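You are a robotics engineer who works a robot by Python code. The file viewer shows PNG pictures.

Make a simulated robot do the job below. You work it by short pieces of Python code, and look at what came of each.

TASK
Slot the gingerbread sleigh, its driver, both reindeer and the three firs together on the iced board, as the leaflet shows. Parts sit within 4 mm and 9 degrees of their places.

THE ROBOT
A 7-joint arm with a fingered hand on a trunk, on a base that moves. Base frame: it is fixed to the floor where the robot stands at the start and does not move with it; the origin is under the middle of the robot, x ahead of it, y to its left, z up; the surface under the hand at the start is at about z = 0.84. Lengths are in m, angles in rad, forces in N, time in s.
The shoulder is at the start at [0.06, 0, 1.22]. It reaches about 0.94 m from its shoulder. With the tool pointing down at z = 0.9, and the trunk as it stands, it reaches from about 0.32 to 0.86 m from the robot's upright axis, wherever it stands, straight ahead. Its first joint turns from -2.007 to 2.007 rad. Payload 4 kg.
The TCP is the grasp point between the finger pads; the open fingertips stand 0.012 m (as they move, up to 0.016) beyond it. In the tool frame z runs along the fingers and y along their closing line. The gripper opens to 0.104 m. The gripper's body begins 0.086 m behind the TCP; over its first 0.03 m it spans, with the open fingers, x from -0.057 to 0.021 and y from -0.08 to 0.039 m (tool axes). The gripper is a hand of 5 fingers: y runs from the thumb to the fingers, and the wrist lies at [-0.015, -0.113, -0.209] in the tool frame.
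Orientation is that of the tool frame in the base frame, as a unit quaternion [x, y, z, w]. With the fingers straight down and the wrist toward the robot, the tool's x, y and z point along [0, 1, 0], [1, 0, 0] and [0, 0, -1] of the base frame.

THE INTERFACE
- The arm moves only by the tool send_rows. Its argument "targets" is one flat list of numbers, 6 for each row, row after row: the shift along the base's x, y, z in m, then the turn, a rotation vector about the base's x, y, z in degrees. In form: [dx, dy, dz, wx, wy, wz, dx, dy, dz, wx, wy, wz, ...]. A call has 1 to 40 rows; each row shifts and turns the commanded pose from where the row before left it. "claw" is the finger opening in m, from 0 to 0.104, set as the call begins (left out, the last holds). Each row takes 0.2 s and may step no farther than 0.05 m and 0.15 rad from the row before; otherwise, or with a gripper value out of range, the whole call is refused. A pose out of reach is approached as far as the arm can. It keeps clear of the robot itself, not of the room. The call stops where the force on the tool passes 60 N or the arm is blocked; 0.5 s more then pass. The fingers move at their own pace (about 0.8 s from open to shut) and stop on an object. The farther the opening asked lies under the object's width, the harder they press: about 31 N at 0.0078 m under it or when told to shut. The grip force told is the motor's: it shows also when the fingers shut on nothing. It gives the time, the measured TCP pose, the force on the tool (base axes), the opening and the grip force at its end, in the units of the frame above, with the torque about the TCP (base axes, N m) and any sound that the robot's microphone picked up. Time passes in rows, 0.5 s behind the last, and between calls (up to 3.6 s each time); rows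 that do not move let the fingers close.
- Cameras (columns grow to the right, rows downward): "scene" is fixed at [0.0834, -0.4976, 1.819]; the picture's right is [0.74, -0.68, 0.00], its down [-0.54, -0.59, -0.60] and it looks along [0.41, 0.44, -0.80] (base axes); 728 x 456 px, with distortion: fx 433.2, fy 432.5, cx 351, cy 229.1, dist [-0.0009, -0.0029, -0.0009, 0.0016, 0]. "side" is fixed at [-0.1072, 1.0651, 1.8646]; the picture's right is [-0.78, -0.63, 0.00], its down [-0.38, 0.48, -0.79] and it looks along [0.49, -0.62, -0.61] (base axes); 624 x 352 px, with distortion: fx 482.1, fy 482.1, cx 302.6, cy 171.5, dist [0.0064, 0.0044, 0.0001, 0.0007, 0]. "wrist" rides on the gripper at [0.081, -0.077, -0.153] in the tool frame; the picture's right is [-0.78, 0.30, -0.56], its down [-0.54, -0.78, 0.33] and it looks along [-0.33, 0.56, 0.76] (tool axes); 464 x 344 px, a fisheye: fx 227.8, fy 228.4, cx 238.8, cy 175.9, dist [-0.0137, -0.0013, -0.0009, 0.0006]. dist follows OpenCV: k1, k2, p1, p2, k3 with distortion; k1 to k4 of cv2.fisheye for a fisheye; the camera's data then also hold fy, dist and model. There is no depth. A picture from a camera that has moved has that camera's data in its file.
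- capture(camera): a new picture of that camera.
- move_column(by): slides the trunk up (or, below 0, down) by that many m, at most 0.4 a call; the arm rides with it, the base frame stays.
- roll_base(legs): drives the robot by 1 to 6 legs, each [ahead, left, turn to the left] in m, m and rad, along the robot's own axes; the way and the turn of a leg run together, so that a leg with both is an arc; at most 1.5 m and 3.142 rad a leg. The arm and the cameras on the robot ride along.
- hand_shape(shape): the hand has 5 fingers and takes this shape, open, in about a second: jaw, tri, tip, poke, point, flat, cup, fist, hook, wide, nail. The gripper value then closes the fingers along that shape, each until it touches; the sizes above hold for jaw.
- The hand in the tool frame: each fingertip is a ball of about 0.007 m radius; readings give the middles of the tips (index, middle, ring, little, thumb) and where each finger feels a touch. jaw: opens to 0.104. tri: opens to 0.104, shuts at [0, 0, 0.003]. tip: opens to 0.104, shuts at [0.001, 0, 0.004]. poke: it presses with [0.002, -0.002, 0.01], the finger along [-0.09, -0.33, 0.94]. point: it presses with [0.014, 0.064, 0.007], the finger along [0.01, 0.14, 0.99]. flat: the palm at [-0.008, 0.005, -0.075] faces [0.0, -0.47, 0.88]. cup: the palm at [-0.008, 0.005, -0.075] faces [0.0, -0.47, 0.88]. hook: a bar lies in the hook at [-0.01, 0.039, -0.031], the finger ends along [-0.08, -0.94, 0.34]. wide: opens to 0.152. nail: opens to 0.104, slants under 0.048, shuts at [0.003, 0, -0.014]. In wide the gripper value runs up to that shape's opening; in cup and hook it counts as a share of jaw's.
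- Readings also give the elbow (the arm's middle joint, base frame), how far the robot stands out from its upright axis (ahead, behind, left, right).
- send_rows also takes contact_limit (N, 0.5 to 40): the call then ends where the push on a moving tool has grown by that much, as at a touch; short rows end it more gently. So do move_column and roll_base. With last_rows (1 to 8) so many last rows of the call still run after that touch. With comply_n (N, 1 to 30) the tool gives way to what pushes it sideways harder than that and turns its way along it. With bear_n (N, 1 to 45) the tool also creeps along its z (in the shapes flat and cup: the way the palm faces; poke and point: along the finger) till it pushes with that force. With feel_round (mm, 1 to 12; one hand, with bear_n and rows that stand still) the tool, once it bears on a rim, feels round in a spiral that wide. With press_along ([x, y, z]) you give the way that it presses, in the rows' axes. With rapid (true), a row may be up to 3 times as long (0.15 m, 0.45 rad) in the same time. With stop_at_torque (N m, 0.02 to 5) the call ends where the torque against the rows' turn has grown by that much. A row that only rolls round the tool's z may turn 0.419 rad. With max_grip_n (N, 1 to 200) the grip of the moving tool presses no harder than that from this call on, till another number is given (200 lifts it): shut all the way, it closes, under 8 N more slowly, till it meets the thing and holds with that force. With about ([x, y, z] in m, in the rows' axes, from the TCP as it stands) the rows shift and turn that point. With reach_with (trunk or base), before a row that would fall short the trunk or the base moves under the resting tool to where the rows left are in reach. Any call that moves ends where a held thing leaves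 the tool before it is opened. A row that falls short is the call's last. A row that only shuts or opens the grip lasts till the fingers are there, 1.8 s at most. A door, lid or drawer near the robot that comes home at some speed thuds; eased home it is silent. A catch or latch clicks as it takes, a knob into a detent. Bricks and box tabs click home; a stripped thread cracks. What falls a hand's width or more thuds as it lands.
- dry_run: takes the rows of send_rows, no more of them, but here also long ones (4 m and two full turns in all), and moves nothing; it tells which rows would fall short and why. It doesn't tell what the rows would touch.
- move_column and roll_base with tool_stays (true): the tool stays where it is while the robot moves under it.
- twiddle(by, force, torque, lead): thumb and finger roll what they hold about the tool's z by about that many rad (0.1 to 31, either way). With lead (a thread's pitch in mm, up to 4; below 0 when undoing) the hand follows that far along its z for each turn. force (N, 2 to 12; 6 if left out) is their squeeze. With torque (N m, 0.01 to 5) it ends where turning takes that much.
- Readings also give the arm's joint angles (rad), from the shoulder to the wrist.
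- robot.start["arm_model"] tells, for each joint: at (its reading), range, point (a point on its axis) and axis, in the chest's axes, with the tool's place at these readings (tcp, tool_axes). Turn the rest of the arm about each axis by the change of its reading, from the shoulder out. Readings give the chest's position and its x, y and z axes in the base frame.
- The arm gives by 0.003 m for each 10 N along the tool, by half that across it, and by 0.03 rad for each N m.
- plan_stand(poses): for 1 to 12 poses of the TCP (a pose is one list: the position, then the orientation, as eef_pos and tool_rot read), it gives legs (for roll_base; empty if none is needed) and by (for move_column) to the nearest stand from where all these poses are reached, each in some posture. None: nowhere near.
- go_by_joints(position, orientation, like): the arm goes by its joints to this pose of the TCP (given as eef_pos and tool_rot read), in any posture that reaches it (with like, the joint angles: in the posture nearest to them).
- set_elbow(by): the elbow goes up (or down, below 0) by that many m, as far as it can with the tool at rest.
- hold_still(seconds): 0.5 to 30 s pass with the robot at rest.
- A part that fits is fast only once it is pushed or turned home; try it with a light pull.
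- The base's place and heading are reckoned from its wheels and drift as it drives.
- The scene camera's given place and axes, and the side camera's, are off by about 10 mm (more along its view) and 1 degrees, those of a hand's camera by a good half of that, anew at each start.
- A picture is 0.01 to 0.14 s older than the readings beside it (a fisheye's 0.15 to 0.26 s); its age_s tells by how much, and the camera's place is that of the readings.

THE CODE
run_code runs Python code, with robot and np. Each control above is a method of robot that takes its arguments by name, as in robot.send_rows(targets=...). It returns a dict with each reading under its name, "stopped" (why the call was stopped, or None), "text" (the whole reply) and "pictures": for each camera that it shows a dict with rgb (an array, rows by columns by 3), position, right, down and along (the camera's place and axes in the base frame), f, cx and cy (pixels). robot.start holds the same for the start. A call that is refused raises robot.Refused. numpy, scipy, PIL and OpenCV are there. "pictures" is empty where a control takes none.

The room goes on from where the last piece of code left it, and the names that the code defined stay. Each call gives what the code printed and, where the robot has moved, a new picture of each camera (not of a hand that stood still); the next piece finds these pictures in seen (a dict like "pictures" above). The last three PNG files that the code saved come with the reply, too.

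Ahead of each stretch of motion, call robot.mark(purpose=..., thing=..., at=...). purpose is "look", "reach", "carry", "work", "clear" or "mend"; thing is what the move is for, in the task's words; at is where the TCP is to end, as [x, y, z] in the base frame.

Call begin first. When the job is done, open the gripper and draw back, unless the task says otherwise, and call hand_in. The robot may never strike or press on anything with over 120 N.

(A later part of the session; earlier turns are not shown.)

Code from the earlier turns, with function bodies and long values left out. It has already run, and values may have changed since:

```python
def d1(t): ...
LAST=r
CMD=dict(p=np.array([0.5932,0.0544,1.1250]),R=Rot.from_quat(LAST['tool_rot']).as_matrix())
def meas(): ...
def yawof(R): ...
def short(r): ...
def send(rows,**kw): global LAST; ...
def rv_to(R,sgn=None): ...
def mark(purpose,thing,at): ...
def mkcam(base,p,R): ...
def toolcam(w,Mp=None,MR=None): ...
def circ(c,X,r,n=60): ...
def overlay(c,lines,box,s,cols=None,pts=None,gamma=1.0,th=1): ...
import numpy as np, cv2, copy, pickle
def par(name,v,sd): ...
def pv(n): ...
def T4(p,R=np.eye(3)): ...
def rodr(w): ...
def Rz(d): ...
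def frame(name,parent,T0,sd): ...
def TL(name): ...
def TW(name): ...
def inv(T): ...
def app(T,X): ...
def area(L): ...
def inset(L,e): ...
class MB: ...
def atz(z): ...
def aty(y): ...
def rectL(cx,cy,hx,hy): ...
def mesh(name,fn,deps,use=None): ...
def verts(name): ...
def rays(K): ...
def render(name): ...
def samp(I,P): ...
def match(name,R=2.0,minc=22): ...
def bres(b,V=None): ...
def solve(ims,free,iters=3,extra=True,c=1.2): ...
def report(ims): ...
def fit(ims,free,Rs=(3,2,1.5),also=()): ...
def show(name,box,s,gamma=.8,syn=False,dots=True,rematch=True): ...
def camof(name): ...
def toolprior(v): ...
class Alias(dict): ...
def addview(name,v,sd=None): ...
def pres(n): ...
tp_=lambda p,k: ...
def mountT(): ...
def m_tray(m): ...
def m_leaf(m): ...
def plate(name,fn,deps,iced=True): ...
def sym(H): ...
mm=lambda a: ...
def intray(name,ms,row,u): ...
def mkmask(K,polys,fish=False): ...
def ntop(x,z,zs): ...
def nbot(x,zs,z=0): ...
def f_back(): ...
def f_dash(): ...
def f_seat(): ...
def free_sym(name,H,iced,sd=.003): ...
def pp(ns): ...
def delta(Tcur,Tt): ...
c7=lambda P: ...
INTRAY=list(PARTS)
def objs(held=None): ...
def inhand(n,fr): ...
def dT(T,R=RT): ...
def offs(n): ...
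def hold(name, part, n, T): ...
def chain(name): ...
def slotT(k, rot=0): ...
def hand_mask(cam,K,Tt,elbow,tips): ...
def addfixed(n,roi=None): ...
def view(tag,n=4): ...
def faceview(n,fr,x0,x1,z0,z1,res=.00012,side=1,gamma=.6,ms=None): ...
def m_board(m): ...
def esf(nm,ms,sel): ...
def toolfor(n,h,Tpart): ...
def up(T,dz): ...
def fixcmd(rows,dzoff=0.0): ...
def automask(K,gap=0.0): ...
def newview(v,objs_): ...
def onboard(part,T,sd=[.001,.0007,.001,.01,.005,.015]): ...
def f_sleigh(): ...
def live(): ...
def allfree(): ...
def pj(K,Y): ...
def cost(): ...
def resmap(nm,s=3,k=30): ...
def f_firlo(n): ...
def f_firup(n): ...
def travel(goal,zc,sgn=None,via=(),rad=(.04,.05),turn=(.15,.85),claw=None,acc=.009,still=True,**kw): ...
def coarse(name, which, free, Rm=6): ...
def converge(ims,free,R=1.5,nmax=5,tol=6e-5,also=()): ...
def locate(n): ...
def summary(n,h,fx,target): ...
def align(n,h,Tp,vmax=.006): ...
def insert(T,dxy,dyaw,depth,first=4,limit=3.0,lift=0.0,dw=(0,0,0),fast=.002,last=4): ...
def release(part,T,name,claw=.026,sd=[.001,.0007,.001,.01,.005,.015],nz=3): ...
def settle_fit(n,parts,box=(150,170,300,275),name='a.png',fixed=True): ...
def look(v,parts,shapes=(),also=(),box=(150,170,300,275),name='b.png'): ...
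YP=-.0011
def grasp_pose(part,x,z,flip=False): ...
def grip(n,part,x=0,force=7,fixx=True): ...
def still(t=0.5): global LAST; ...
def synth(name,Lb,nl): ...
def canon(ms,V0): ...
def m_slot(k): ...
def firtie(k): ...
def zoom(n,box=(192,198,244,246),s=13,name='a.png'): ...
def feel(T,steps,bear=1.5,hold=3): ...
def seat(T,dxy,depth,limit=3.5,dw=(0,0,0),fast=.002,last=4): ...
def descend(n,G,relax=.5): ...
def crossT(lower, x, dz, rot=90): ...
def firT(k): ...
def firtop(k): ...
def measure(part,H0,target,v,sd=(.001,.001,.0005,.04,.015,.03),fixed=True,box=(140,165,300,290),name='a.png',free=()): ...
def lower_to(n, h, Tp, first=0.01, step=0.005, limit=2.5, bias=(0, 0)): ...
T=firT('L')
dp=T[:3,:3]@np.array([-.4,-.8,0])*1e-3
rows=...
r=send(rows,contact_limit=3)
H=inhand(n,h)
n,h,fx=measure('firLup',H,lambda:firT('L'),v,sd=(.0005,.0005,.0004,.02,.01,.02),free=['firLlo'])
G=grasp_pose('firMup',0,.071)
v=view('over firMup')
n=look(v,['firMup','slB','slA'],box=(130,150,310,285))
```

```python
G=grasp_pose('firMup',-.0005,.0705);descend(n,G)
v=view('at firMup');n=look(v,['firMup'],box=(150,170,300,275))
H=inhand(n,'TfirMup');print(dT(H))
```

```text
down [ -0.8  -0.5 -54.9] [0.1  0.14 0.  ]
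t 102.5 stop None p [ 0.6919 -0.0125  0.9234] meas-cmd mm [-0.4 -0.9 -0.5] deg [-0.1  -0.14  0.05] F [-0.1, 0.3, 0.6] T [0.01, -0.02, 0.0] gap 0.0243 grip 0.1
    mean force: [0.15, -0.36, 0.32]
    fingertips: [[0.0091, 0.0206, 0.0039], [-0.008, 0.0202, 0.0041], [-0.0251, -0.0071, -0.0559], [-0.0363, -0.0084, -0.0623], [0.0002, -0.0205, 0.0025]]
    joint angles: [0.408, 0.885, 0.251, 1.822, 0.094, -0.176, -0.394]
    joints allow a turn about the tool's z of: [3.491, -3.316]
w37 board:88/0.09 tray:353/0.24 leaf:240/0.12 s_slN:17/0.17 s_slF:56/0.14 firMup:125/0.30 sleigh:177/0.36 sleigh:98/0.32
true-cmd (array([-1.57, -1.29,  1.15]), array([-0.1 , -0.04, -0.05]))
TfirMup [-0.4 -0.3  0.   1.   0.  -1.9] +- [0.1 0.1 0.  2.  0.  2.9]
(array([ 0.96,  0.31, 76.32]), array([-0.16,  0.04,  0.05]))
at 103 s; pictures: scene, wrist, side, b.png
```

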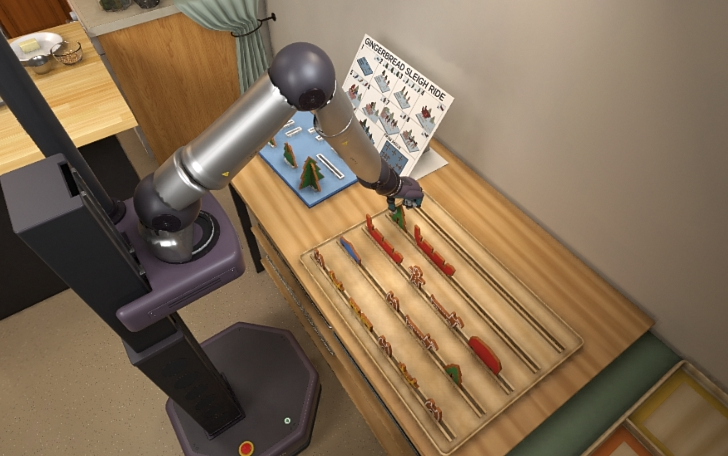

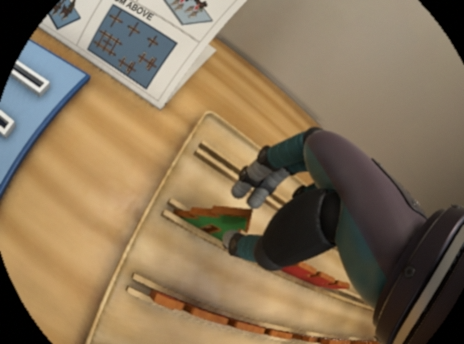

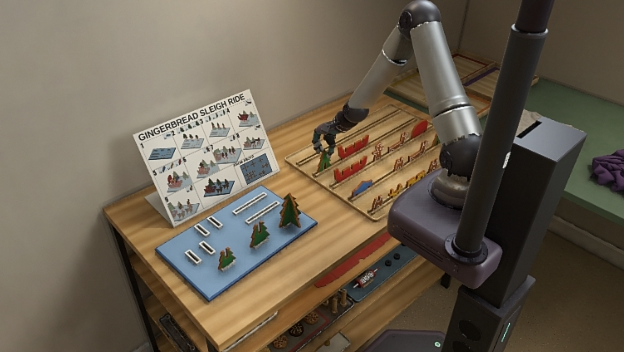

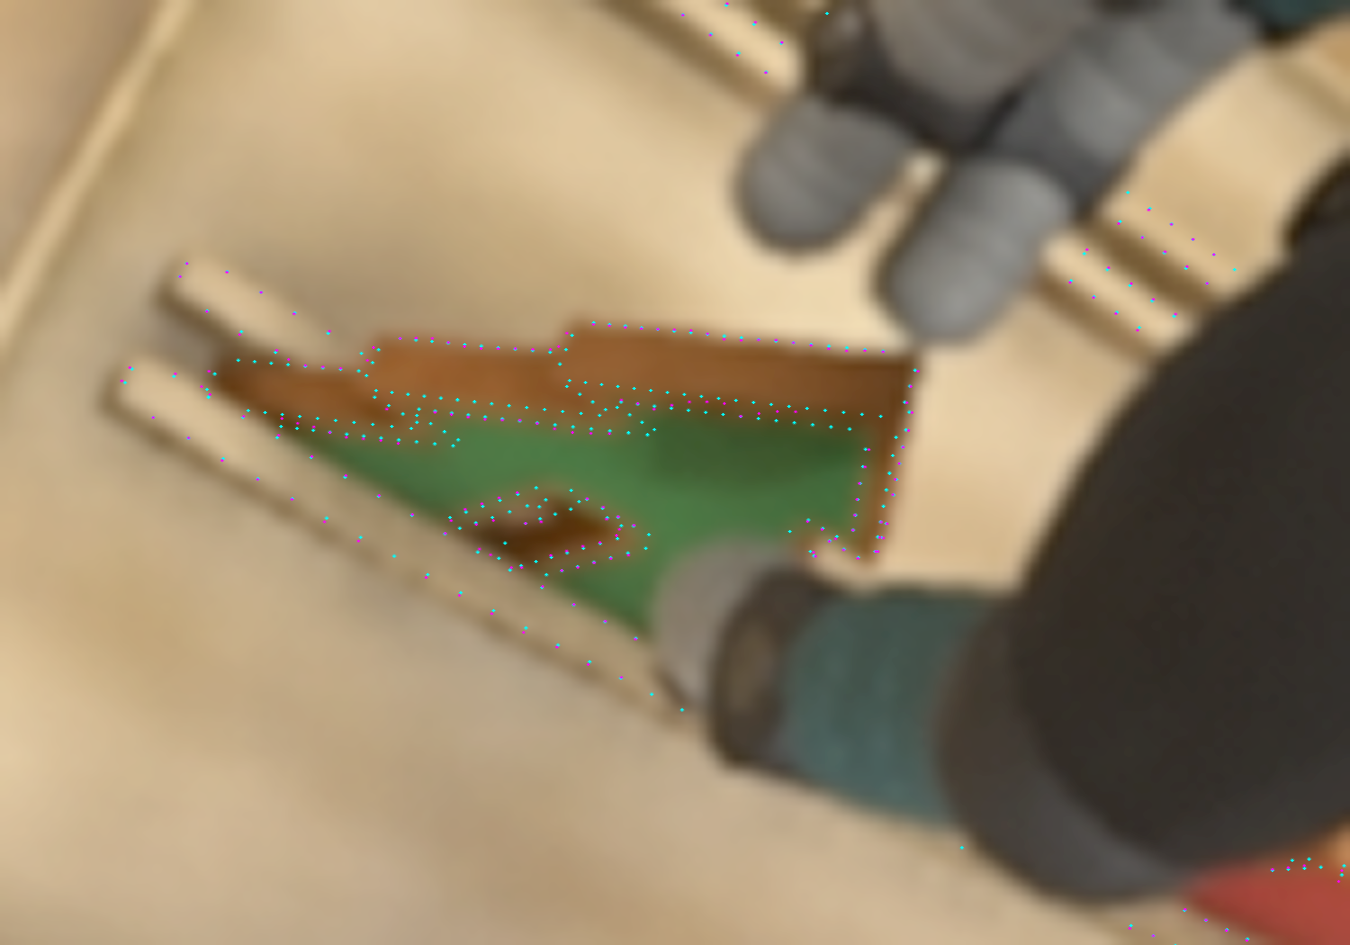

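```python
def grip(n,part,x=0,force=7,z=None,fixx=True,box=(140,165,300,290)):
    H=inhand(n,'T'+part);q=app(H,[x,0,H[2,3]-.0036]);R=TW('t'+n)[:3,:3]
    dz=0 if z is None else (app(H,[x,0,z])[2]-.0036)
    d=R@np.array([q[0] if fixx else 0,q[1]-YP,dz]);print('shift',(d*1e3).round(1))
    if np.linalg.norm(d)<.0006: d*=0
    send([np.r_[d,0,0,0]]+[np.zeros(6)]*(5 if d.any() else 0),claw=0.0,max_grip_n=force)
    if LAST['grip_force']<force*.6: send(np.zeros((2,6)))
    INTRAY.remove(part);H0=T4(-R.T@d)@H;v=view('closed '+part)
    return measure(part,H0,None,v,sd=(.0007,.001,.0006,.05,.012,.02),fixed=False,box=box)
n,h,fx=grip(n,'firMup',-.0005,8,z=.071)
```

```text
shift [ 1.3  0.2 -1.7]
t 104.3 stop None p [ 0.6927 -0.0129  0.922 ] meas-cmd mm [-0.9 -1.5 -0.2] deg [-0.1  -0.14 -0.11] F [0.1, -0.7, 0.3] T [-0.01, 0.02, -0.01] gap 0.0012 grip 8.0
    mean force: [-0.11, -0.26, 0.56]
    fingertips: [[0.0097, 0.008, 0.0041], [-0.0091, 0.0086, 0.004], [-0.0247, -0.0069, -0.0606], [-0.0362, -0.0076, -0.0659], [-0.0002, -0.0088, 0.0032]]
    touch: [[0.0093, 0.0035, 0.0043], [-0.0092, 0.0031, 0.0033], -, -, [-0.0002, -0.0042, 0.003]]
    joint angles: [0.405, 0.89, 0.25, 1.817, 0.096, -0.178, -0.393]
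    joints allow a turn about the tool's z of: [3.491, -3.316]
w38 board:86/0.11 tray:349/0.24 leaf:238/0.13 s_slN:16/0.10 s_slF:53/0.14 sleigh:181/0.36 sleigh:151/0.35 firMup:79/0.36
held (array([-0.17, -1.17, 74.03]), array([ 0.93, -0.82, -0.91])) +- [0.3 0.3 0.5 4.1 4.6 6. ]
tips in part [[8.7, -8.2, 70.2], [-10.1, -8.5, 70.0], [-0.9, 8.8, 70.7]]
true-cmd (array([-0.93, -1.06, -0.13]), array([-0.15, -0.06, -0.1 ]))
at 104 s; pictures: scene, wrist, side, a.png
```

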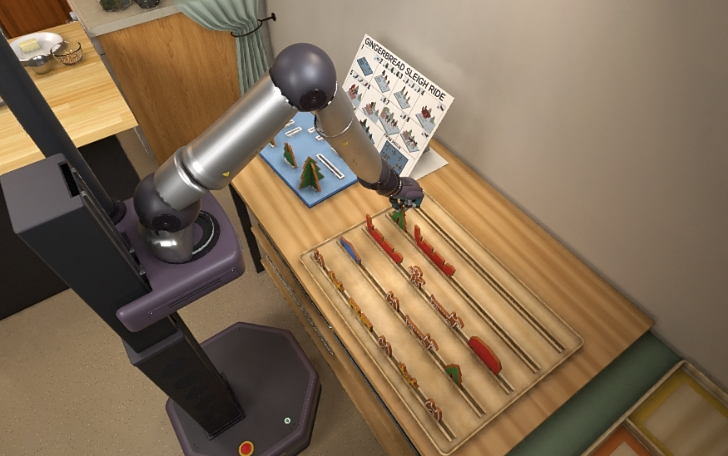

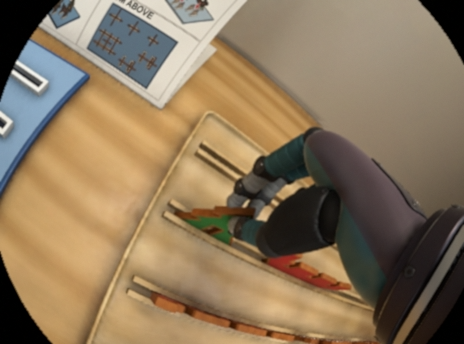

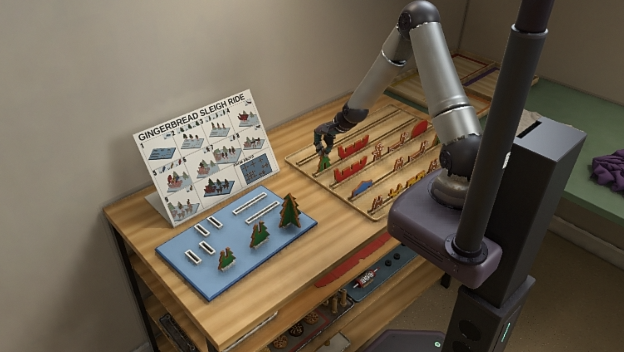

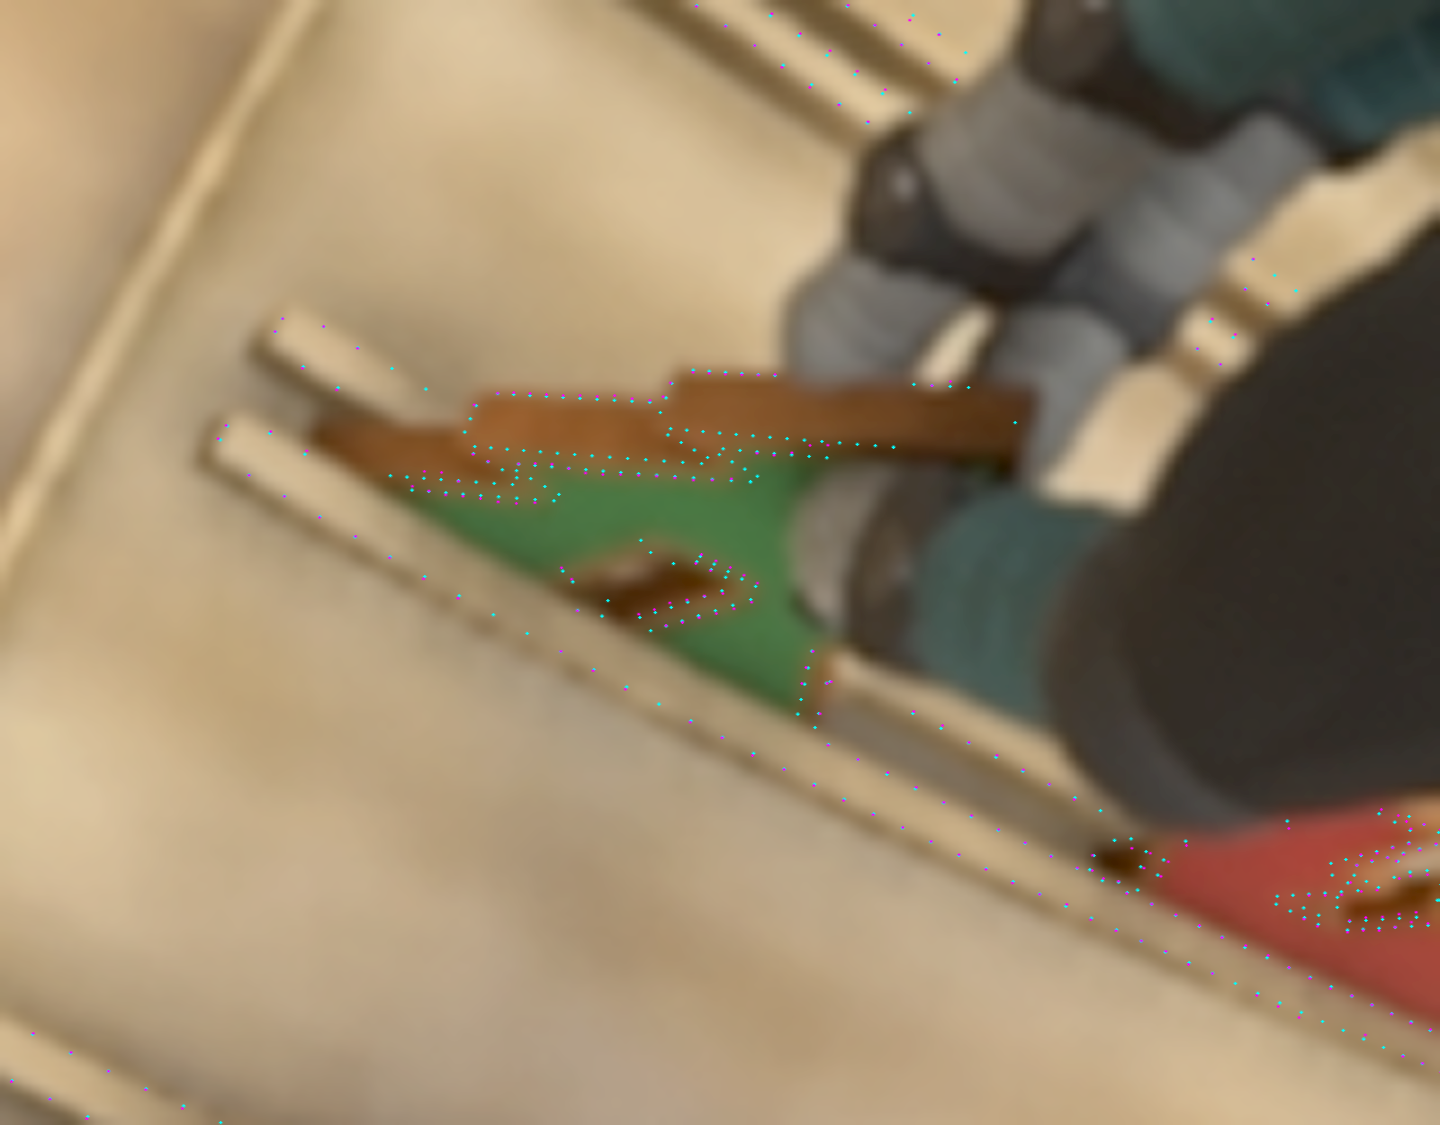

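```python
Hg=inhand(n,h);goal=up(firT('M'),firtop('M')+.009)@inv(Hg);print(goal[:3,3])
mark('carry','medium fir, upper half',(up(firT('M'),.01)@inv(Hg))[:3,3])
travel(goal,1.075,rad=(.06,.045),turn=(.2,.85))
v=view('firMup hover');n,h,fx=measure('firMup',Hg,lambda:firT('M'),v,sd=(.001,.001,.0005,.05,.02,.08),free=['firMlo','firLup'])
```

```text
[0.6177996  0.3893977  1.02123395]
rows 24
t 109.7 stop None p [0.62   0.3909 1.0202] meas-cmd mm [ 0.9  0.8 -1.5] deg [0.23 0.07 0.1 ] F [-0.1, 0.1, -0.8] T [0.02, 0.0, -0.01] gap 0.0006 grip 7.9
    mean force: [-0.07, 0.08, -0.45]
    fingertips: [[0.0092, 0.0071, 0.0041], [-0.0086, 0.0086, 0.0042], [-0.0243, -0.0044, -0.0657], [-0.0364, -0.0049, -0.0694], [-0.0002, -0.0088, 0.0032]]
    touch: [[0.009, 0.0032, 0.0038], [-0.0097, 0.0043, 0.0038], -, -, [0.0001, -0.0044, 0.0033]]
    joint angles: [0.208, 0.965, 0.944, 1.693, -0.215, 0.506, -1.065]
    joints allow a turn about the tool's z of: [4.363, -2.618]
w39 board:190/0.16 leaf:42/0.13 s_firL:15/0.67 s_firM:25/0.22 s_firS:23/0.30 s_slN:131/0.15 s_slF:104/0.16 s_dAh:14/0.78 s_dBf:5/0.21 firLlo:55/0.59 firMlo:63/0.21 firSlo:59/0.58 firLup:100/0.21 firMup:105/0.31
w39scene firMup:3/0.06
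w39side firMup:32/0.26
held (array([-1.23, -2.67, 72.94]), array([ 1.81, -1.58, -2.96])) +- [0.2 0.1 0.3 2.8 3.3 3.5]
tips in part [[8.1, -8.1, 69.4], [-9.8, -8.7, 68.8], [-0.5, 8.3, 69.5]]
PART IN TARGET (array([-3.73, -0.29, 80.77]), array([0.74, 1.53, 1.55]))
true-cmd (array([ 1.69,  0.44, -1.21]), array([ 0.36, -0.02, -0.05]))
BfirMlo [ 0.5  0.   1.7  8.1 -0.2 10.6] +- [0.3 0.2 0.5 3.2 3.8 5.5]
BfirLup [  1.    0.8   4.   -6.2   5.5 -43.6] +- [0.2 0.2 0.3 1.8 4.3 3. ]
at 110 s; pictures: scene, wrist, side, a.png
```

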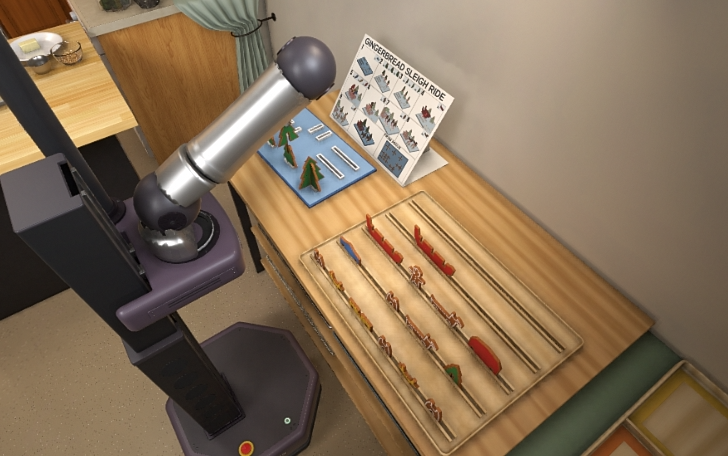

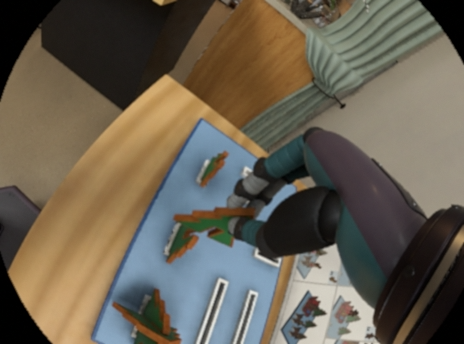

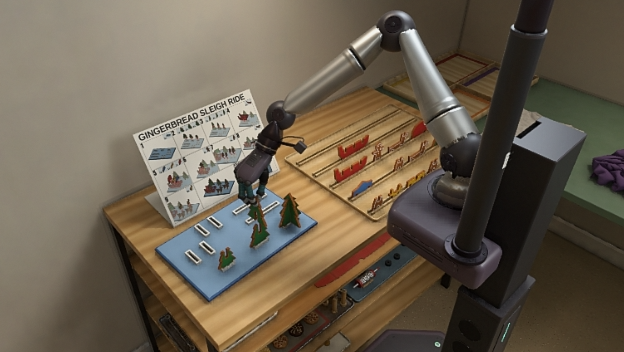

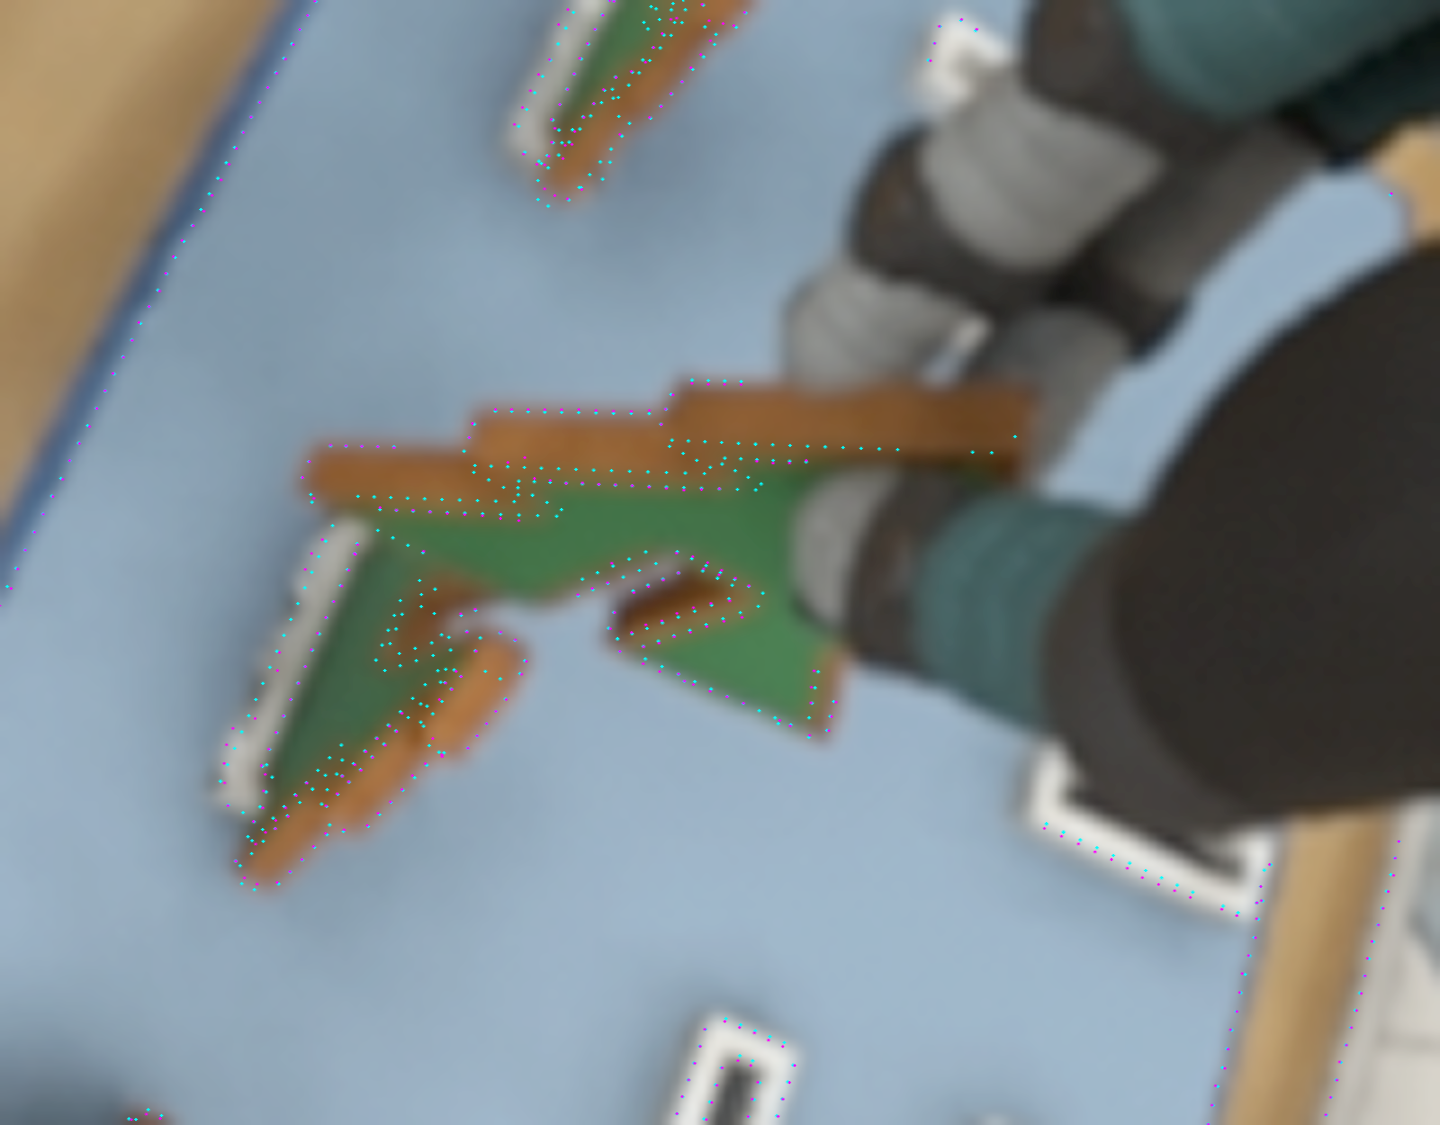

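```python
lower_to(n,h,up(firT('M'),.0358+.007),first=.008,step=.005,limit=3)
H=inhand(n,h);v=view('firMup half');n,h,fx=measure('firMup',H,lambda:firT('M'),v,sd=(.0005,.0005,.0004,.01,.01,.02),free=['firMlo'])
```

```text
move [ -2.52  -0.95 -37.94] [ 0.84  1.47 -1.55]
t 111.9 stop None p [0.6168 0.3878 0.9834] meas-cmd mm [ 0.2 -1.3 -0.4] deg [-0.07  0.19  0.06] F [-0.1, 0.5, -1.0] T [-0.01, 0.04, -0.03] gap 0.0006 grip 8.3
    mean force: [0.03, -0.19, -0.98]
    fingertips: [[0.0092, 0.0071, 0.0041], [-0.0086, 0.0086, 0.0042], [-0.0243, -0.0044, -0.0657], [-0.0364, -0.0049, -0.0694], [-0.0002, -0.0088, 0.0032]]
    touch: [[0.0092, 0.0028, 0.004], [-0.0091, 0.004, 0.0044], -, -, [0.0, -0.0033, 0.0031]]
    joint angles: [0.195, 1.04, 0.904, 1.693, -0.227, 0.45, -1.073]
    joints allow a turn about the tool's z of: [4.363, -2.618]
w40 board:197/0.22 leaf:43/0.16 s_firL:16/0.60 s_firM:25/0.29 s_firS:26/0.27 s_slN:130/0.14 s_slF:106/0.17 s_dAh:6/0.71 s_dBh:3/0.14 firLlo:58/0.68 firMlo:67/0.32 firSlo:69/0.45 firLup:68/0.43 firMup:83/0.28
w40scene firMup:6/0.50
w40side firMup:22/0.38
held (array([-1.21, -2.95, 72.52]), array([ 1.92, -1.53, -3.  ])) +- [0.2 0.1 0.3 2.6 3.5 4. ]
tips in part [[8.1, -8.2, 69.0], [-9.7, -8.8, 68.4], [-0.5, 8.1, 69.1]]
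PART IN TARGET (array([ 0.93,  1.87, 46.4 ]), array([ 0.62, -0.09, -0.06]))
true-cmd (array([ 1.74, -0.84,  0.54]), array([-0.05,  0.17, -0.09]))
BfirMlo [ 0.4 -0.3  0.3 10.3 -1.8 11.7] +- [0.4 0.3 0.8 3.6 4.1 7.7]
at 112 s; pictures: scene, wrist, side, a.png
```

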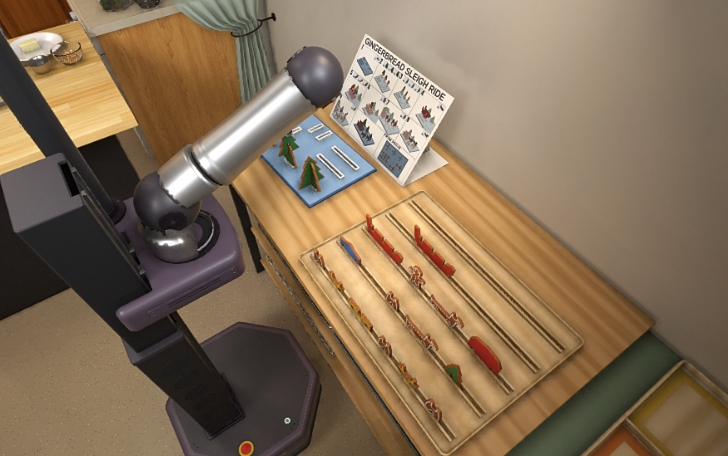

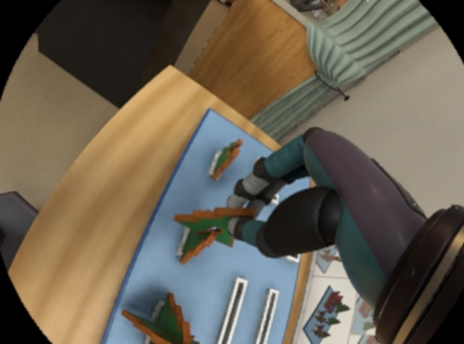

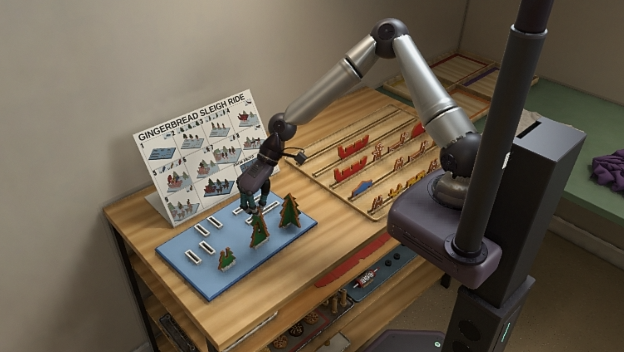

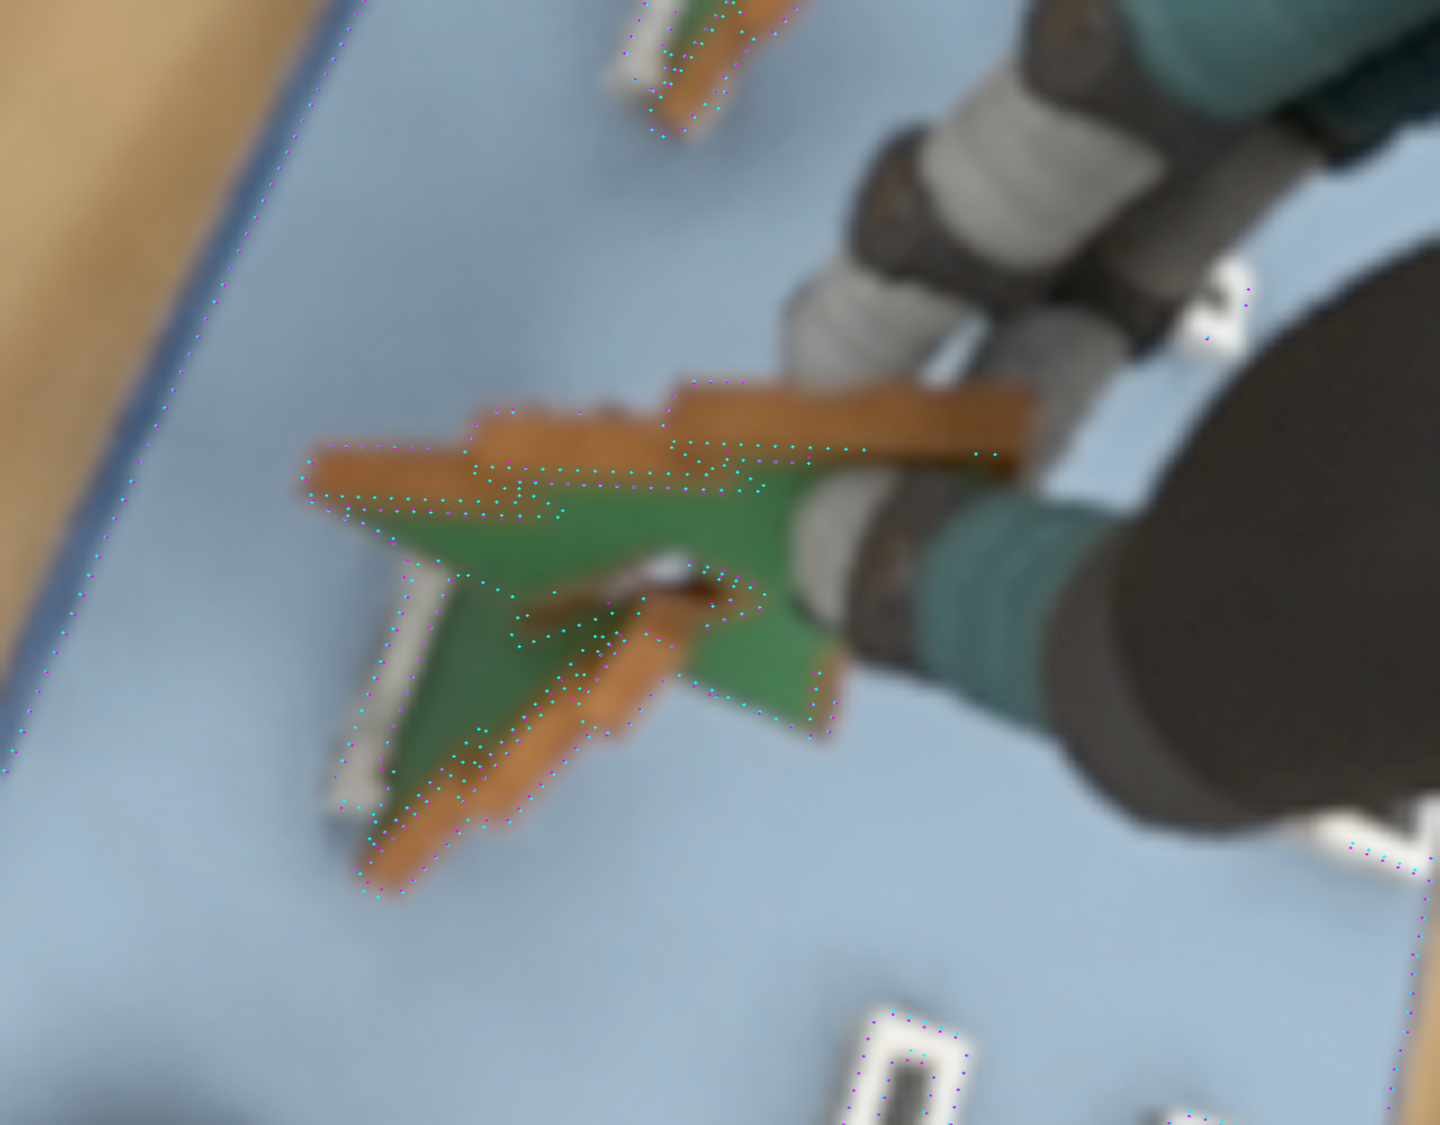

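```python
T=firT('M');dp=T[:3,:3]@np.array([-.3,-1.4,0])*1e-3
rows=[np.r_[dp[:2],-.001,0,0,0],[0,0,-.001,0,0,0]]+[[0,0,-.0015,0,0,0]]*8+[[0,0,-.0036,0,0,0]]*5+[[0,0,-.0017,0,0,0]]*2+[np.zeros(6)]*2
mark('work','medium fir, upper half',CMD['p']+[0,0,-.0355])
r=send(rows,contact_limit=3)
if r['stopped']: fixcmd(rows,0)
H=inhand(n,h);v=view('firMup down');n,h,fx=measure('firMup',H,lambda:firT('M'),v,sd=(.0005,.0005,.0004,.02,.01,.02),free=['firMlo'])
```

```text
t 116.1 stop stopped in row 19: the force on the tool changed by as much as was asked; the commanded pose now lies on the row's line, as far along as the tool got p [0.6175 0.3903 0.9505] meas-cmd mm [  0.9   1.2 -33.3] deg [-0.18  0.31  0.06] F [0.2, -0.5, 0.0] T [0.0, 0.0, -0.01] gap 0.0003 grip 7.7
    mean force: [-1.33, -1.18, 3.32]
    fingertips: [[0.0092, 0.0071, 0.0041], [-0.0086, 0.0086, 0.0042], [-0.0243, -0.0044, -0.0657], [-0.0364, -0.0049, -0.0694], [-0.0002, -0.0088, 0.0032]]
    touch: [[0.0094, 0.0031, 0.0037], [-0.0094, 0.0043, 0.004], -, -, [-0.0004, -0.0038, 0.0037]]
    joint angles: [0.169, 1.114, 0.866, 1.676, -0.251, 0.401, -1.094]
    joints allow a turn about the tool's z of: [1.396, -2.618]
    stopped in row 19: the force on the tool changed by as much as was asked; the commanded pose now lies on the row's line, as far along as the tool got
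w41 board:207/0.34 leaf:45/0.20 s_firL:16/0.52 s_firM:17/0.35 s_firS:25/0.58 s_slN:127/0.14 s_slF:103/0.21 s_dAh:10/0.68 s_dBh:2/0.15 s_dBf:2/0.22 firLlo:56/0.54 firMlo:59/0.47 firSlo:76/0.54 firLup:53/0.48 firMup:65/0.37
w41scene firMup:13/0.25
w41side firMup:19/0.38
held (array([-1.04, -3.68, 72.17]), array([ 2.89, -1.85, -2.53])) +- [0.2 0.2 0.3 3.4 5.8 5.5]
tips in part [[7.6, -7.7, 68.8], [-10.2, -8.5, 68.2], [-1.1, 8.6, 68.6]]
PART IN TARGET (array([ 0.66,  1.59, 11.01]), array([ 1.71,  0.64, -0.19]))
true-cmd (array([ 1.9 , -0.45, -1.08]), array([-0.17,  0.22, -0.13]))
BfirMlo [ 1.  -0.5  1.1 18.5 -1.5  5.2] +- [0.3 0.3 0.6 3.6 4.3 4.4]
at 116 s; pictures: scene, wrist, side, a.png
```

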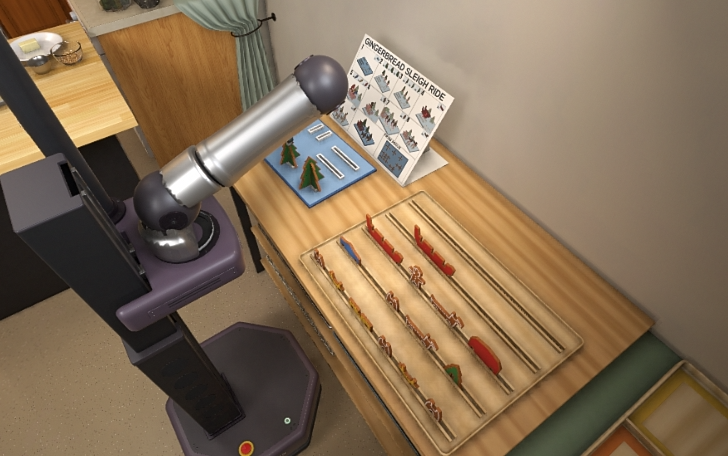

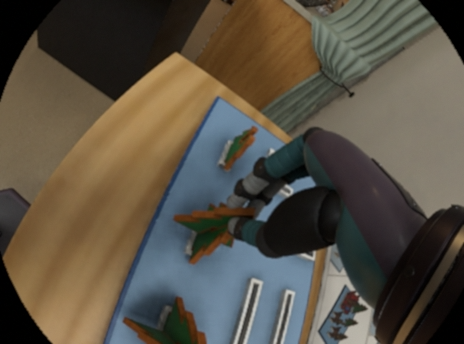

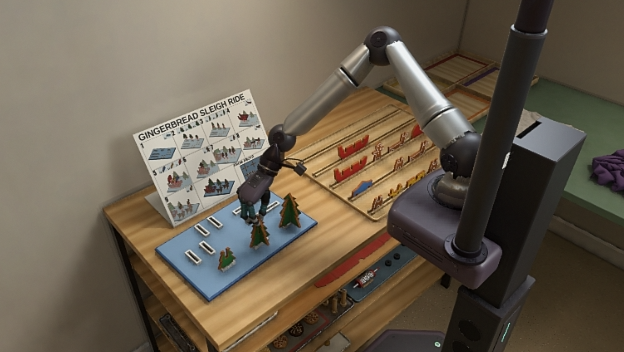

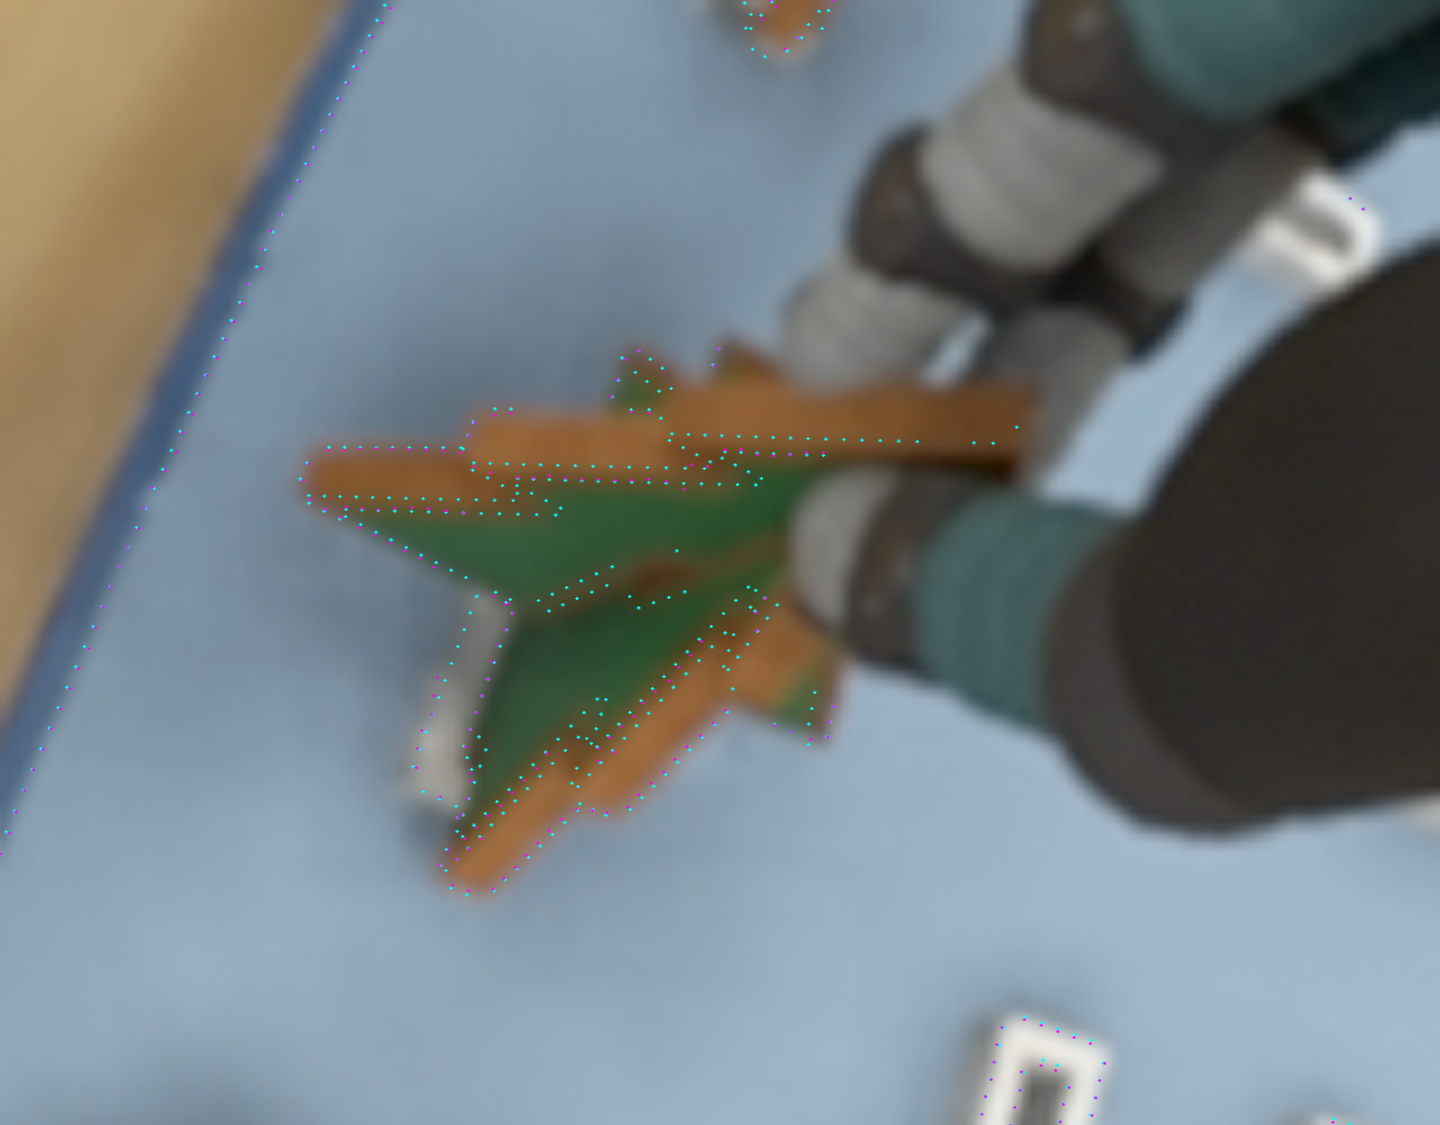

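```python
n=release('firMup',firT('M'),'medium fir, upper half',sd=[.001,.001,.004,.02,.02,.04])
settle_fit(n,['firMup','firMlo'],box=(140,165,300,290))
print(dT(inv(firT('M'))@TW('BfirMup'),np.eye(3)))
```

```text
t 117.9 stop None p [0.6173 0.3905 0.9505] meas-cmd mm [ 0.3 -0.   0. ] deg [-0.07  0.3   0.06] F [0.7, -0.7, -0.6] T [0.02, 0.04, 0.01] gap 0.028 grip 0.1
    mean force: [0.17, -0.1, 0.08]
    fingertips: [[0.0081, 0.0213, 0.0024], [-0.0078, 0.0213, 0.0037], [-0.0252, -0.007, -0.056], [-0.037, -0.0087, -0.0624], [-0.0008, -0.0211, 0.0032]]
    joint angles: [0.169, 1.115, 0.866, 1.676, -0.251, 0.4, -1.094]
    joints allow a turn about the tool's z of: [1.396, -2.618]
w42 board:203/0.30 leaf:42/0.27 s_firL:13/0.55 s_firM:20/0.33 s_firS:24/0.49 s_slN:127/0.14 s_slF:103/0.21 s_dBh:5/0.06 firLlo:59/0.62 firMlo:83/0.43 firSlo:72/0.50 firLup:52/0.45 firMup:94/0.50
true-cmd (array([ 1.86, -0.26, -1.05]), array([-0.09,  0.23, -0.12]))
BfirMup [ 0.2  2.1  4.6  9.8 27.9 -6.3] +- [ 0.2  0.4  0.4  3.8  4.4 12.3]
BfirMlo [ 0.5 -0.2  1.8 10.6  2.8  0. ] +- [0.2 0.2 0.4 3.3 3.3 3.6]
(array([-0.21,  1.71,  3.99]), array([ 0.31,  1.15, -0.06]))
at 118 s; pictures: scene, wrist, side, a.png
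```

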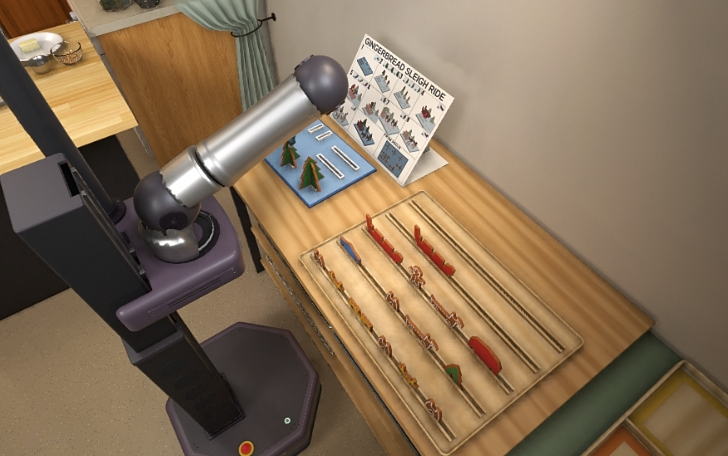

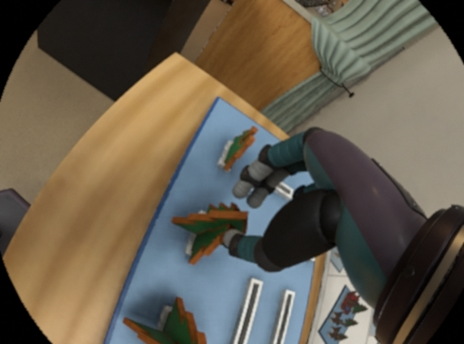

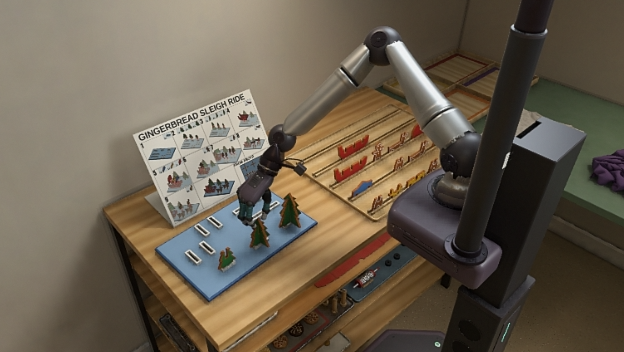

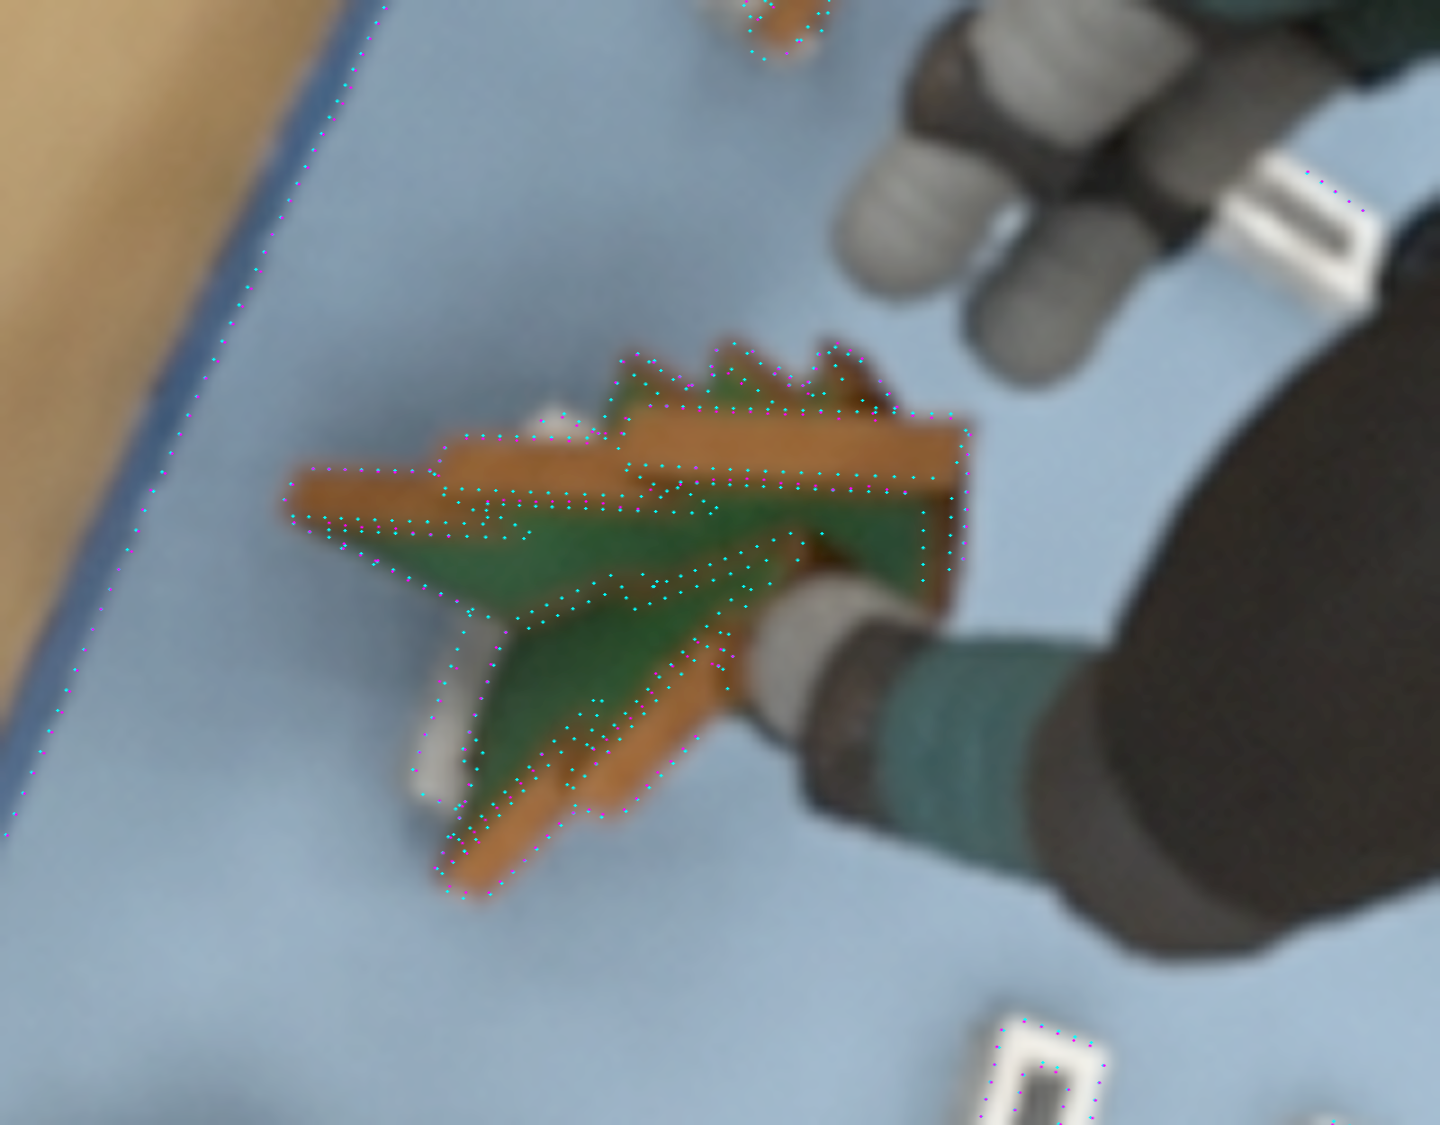

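```python
G=grasp_pose('firSup',0,.054);print(G[:3,3],CMD['p'])
mark('reach','small fir, upper half',G[:3,3])
travel(up(G,.055),1.03,rad=(.04,.07),turn=(.12,.8),acc=.012)
v=view('over firSup');n=look(v,['firSup','back'],box=(130,150,310,285))
```

```text
[ 0.46052959 -0.39542287  0.90581696] [0.61698918 0.39052031 0.9505    ]
rows 26
t 124.1 stop None p [ 0.461  -0.3958  0.9607] meas-cmd mm [-0.8 -1.1 -0.6] deg [ 0.24 -0.1   0.  ] F [0.0, -0.4, -0.2] T [-0.02, -0.02, 0.03] gap 0.0275 grip 0.0
    mean force: [-0.04, 0.04, 0.12]
    fingertips: [[0.0081, 0.0213, 0.0024], [-0.0081, 0.0204, 0.0048], [-0.0252, -0.007, -0.056], [-0.0363, -0.0086, -0.062], [-0.0008, -0.0211, 0.0032]]
    joint angles: [1.553, 1.15, 0.738, 1.321, -0.089, 0.571, -1.194]
    joints allow a turn about the tool's z of: [3.491, -1.396]
w43 tray:1543/0.27 firSup:66/0.32 sleigh:62/0.43 sleigh:184/0.31 back:69/0.34 seat:39/0.59
true-cmd (array([-0.82,  0.49, -1.01]), array([ 0.22, -0.13,  0.03]))
TfirSup [ 0.4 -0.6  0.  -3.2  0.  -1.4] +- [0.2 0.2 0.  3.2 0.  3.7]
Tback [-0.6 -0.3  0.  -1.4  0.   0. ] +- [0.2 0.3 0.  4.  0.  3.7]
at 124 s; pictures: scene, wrist, side, b.png
```

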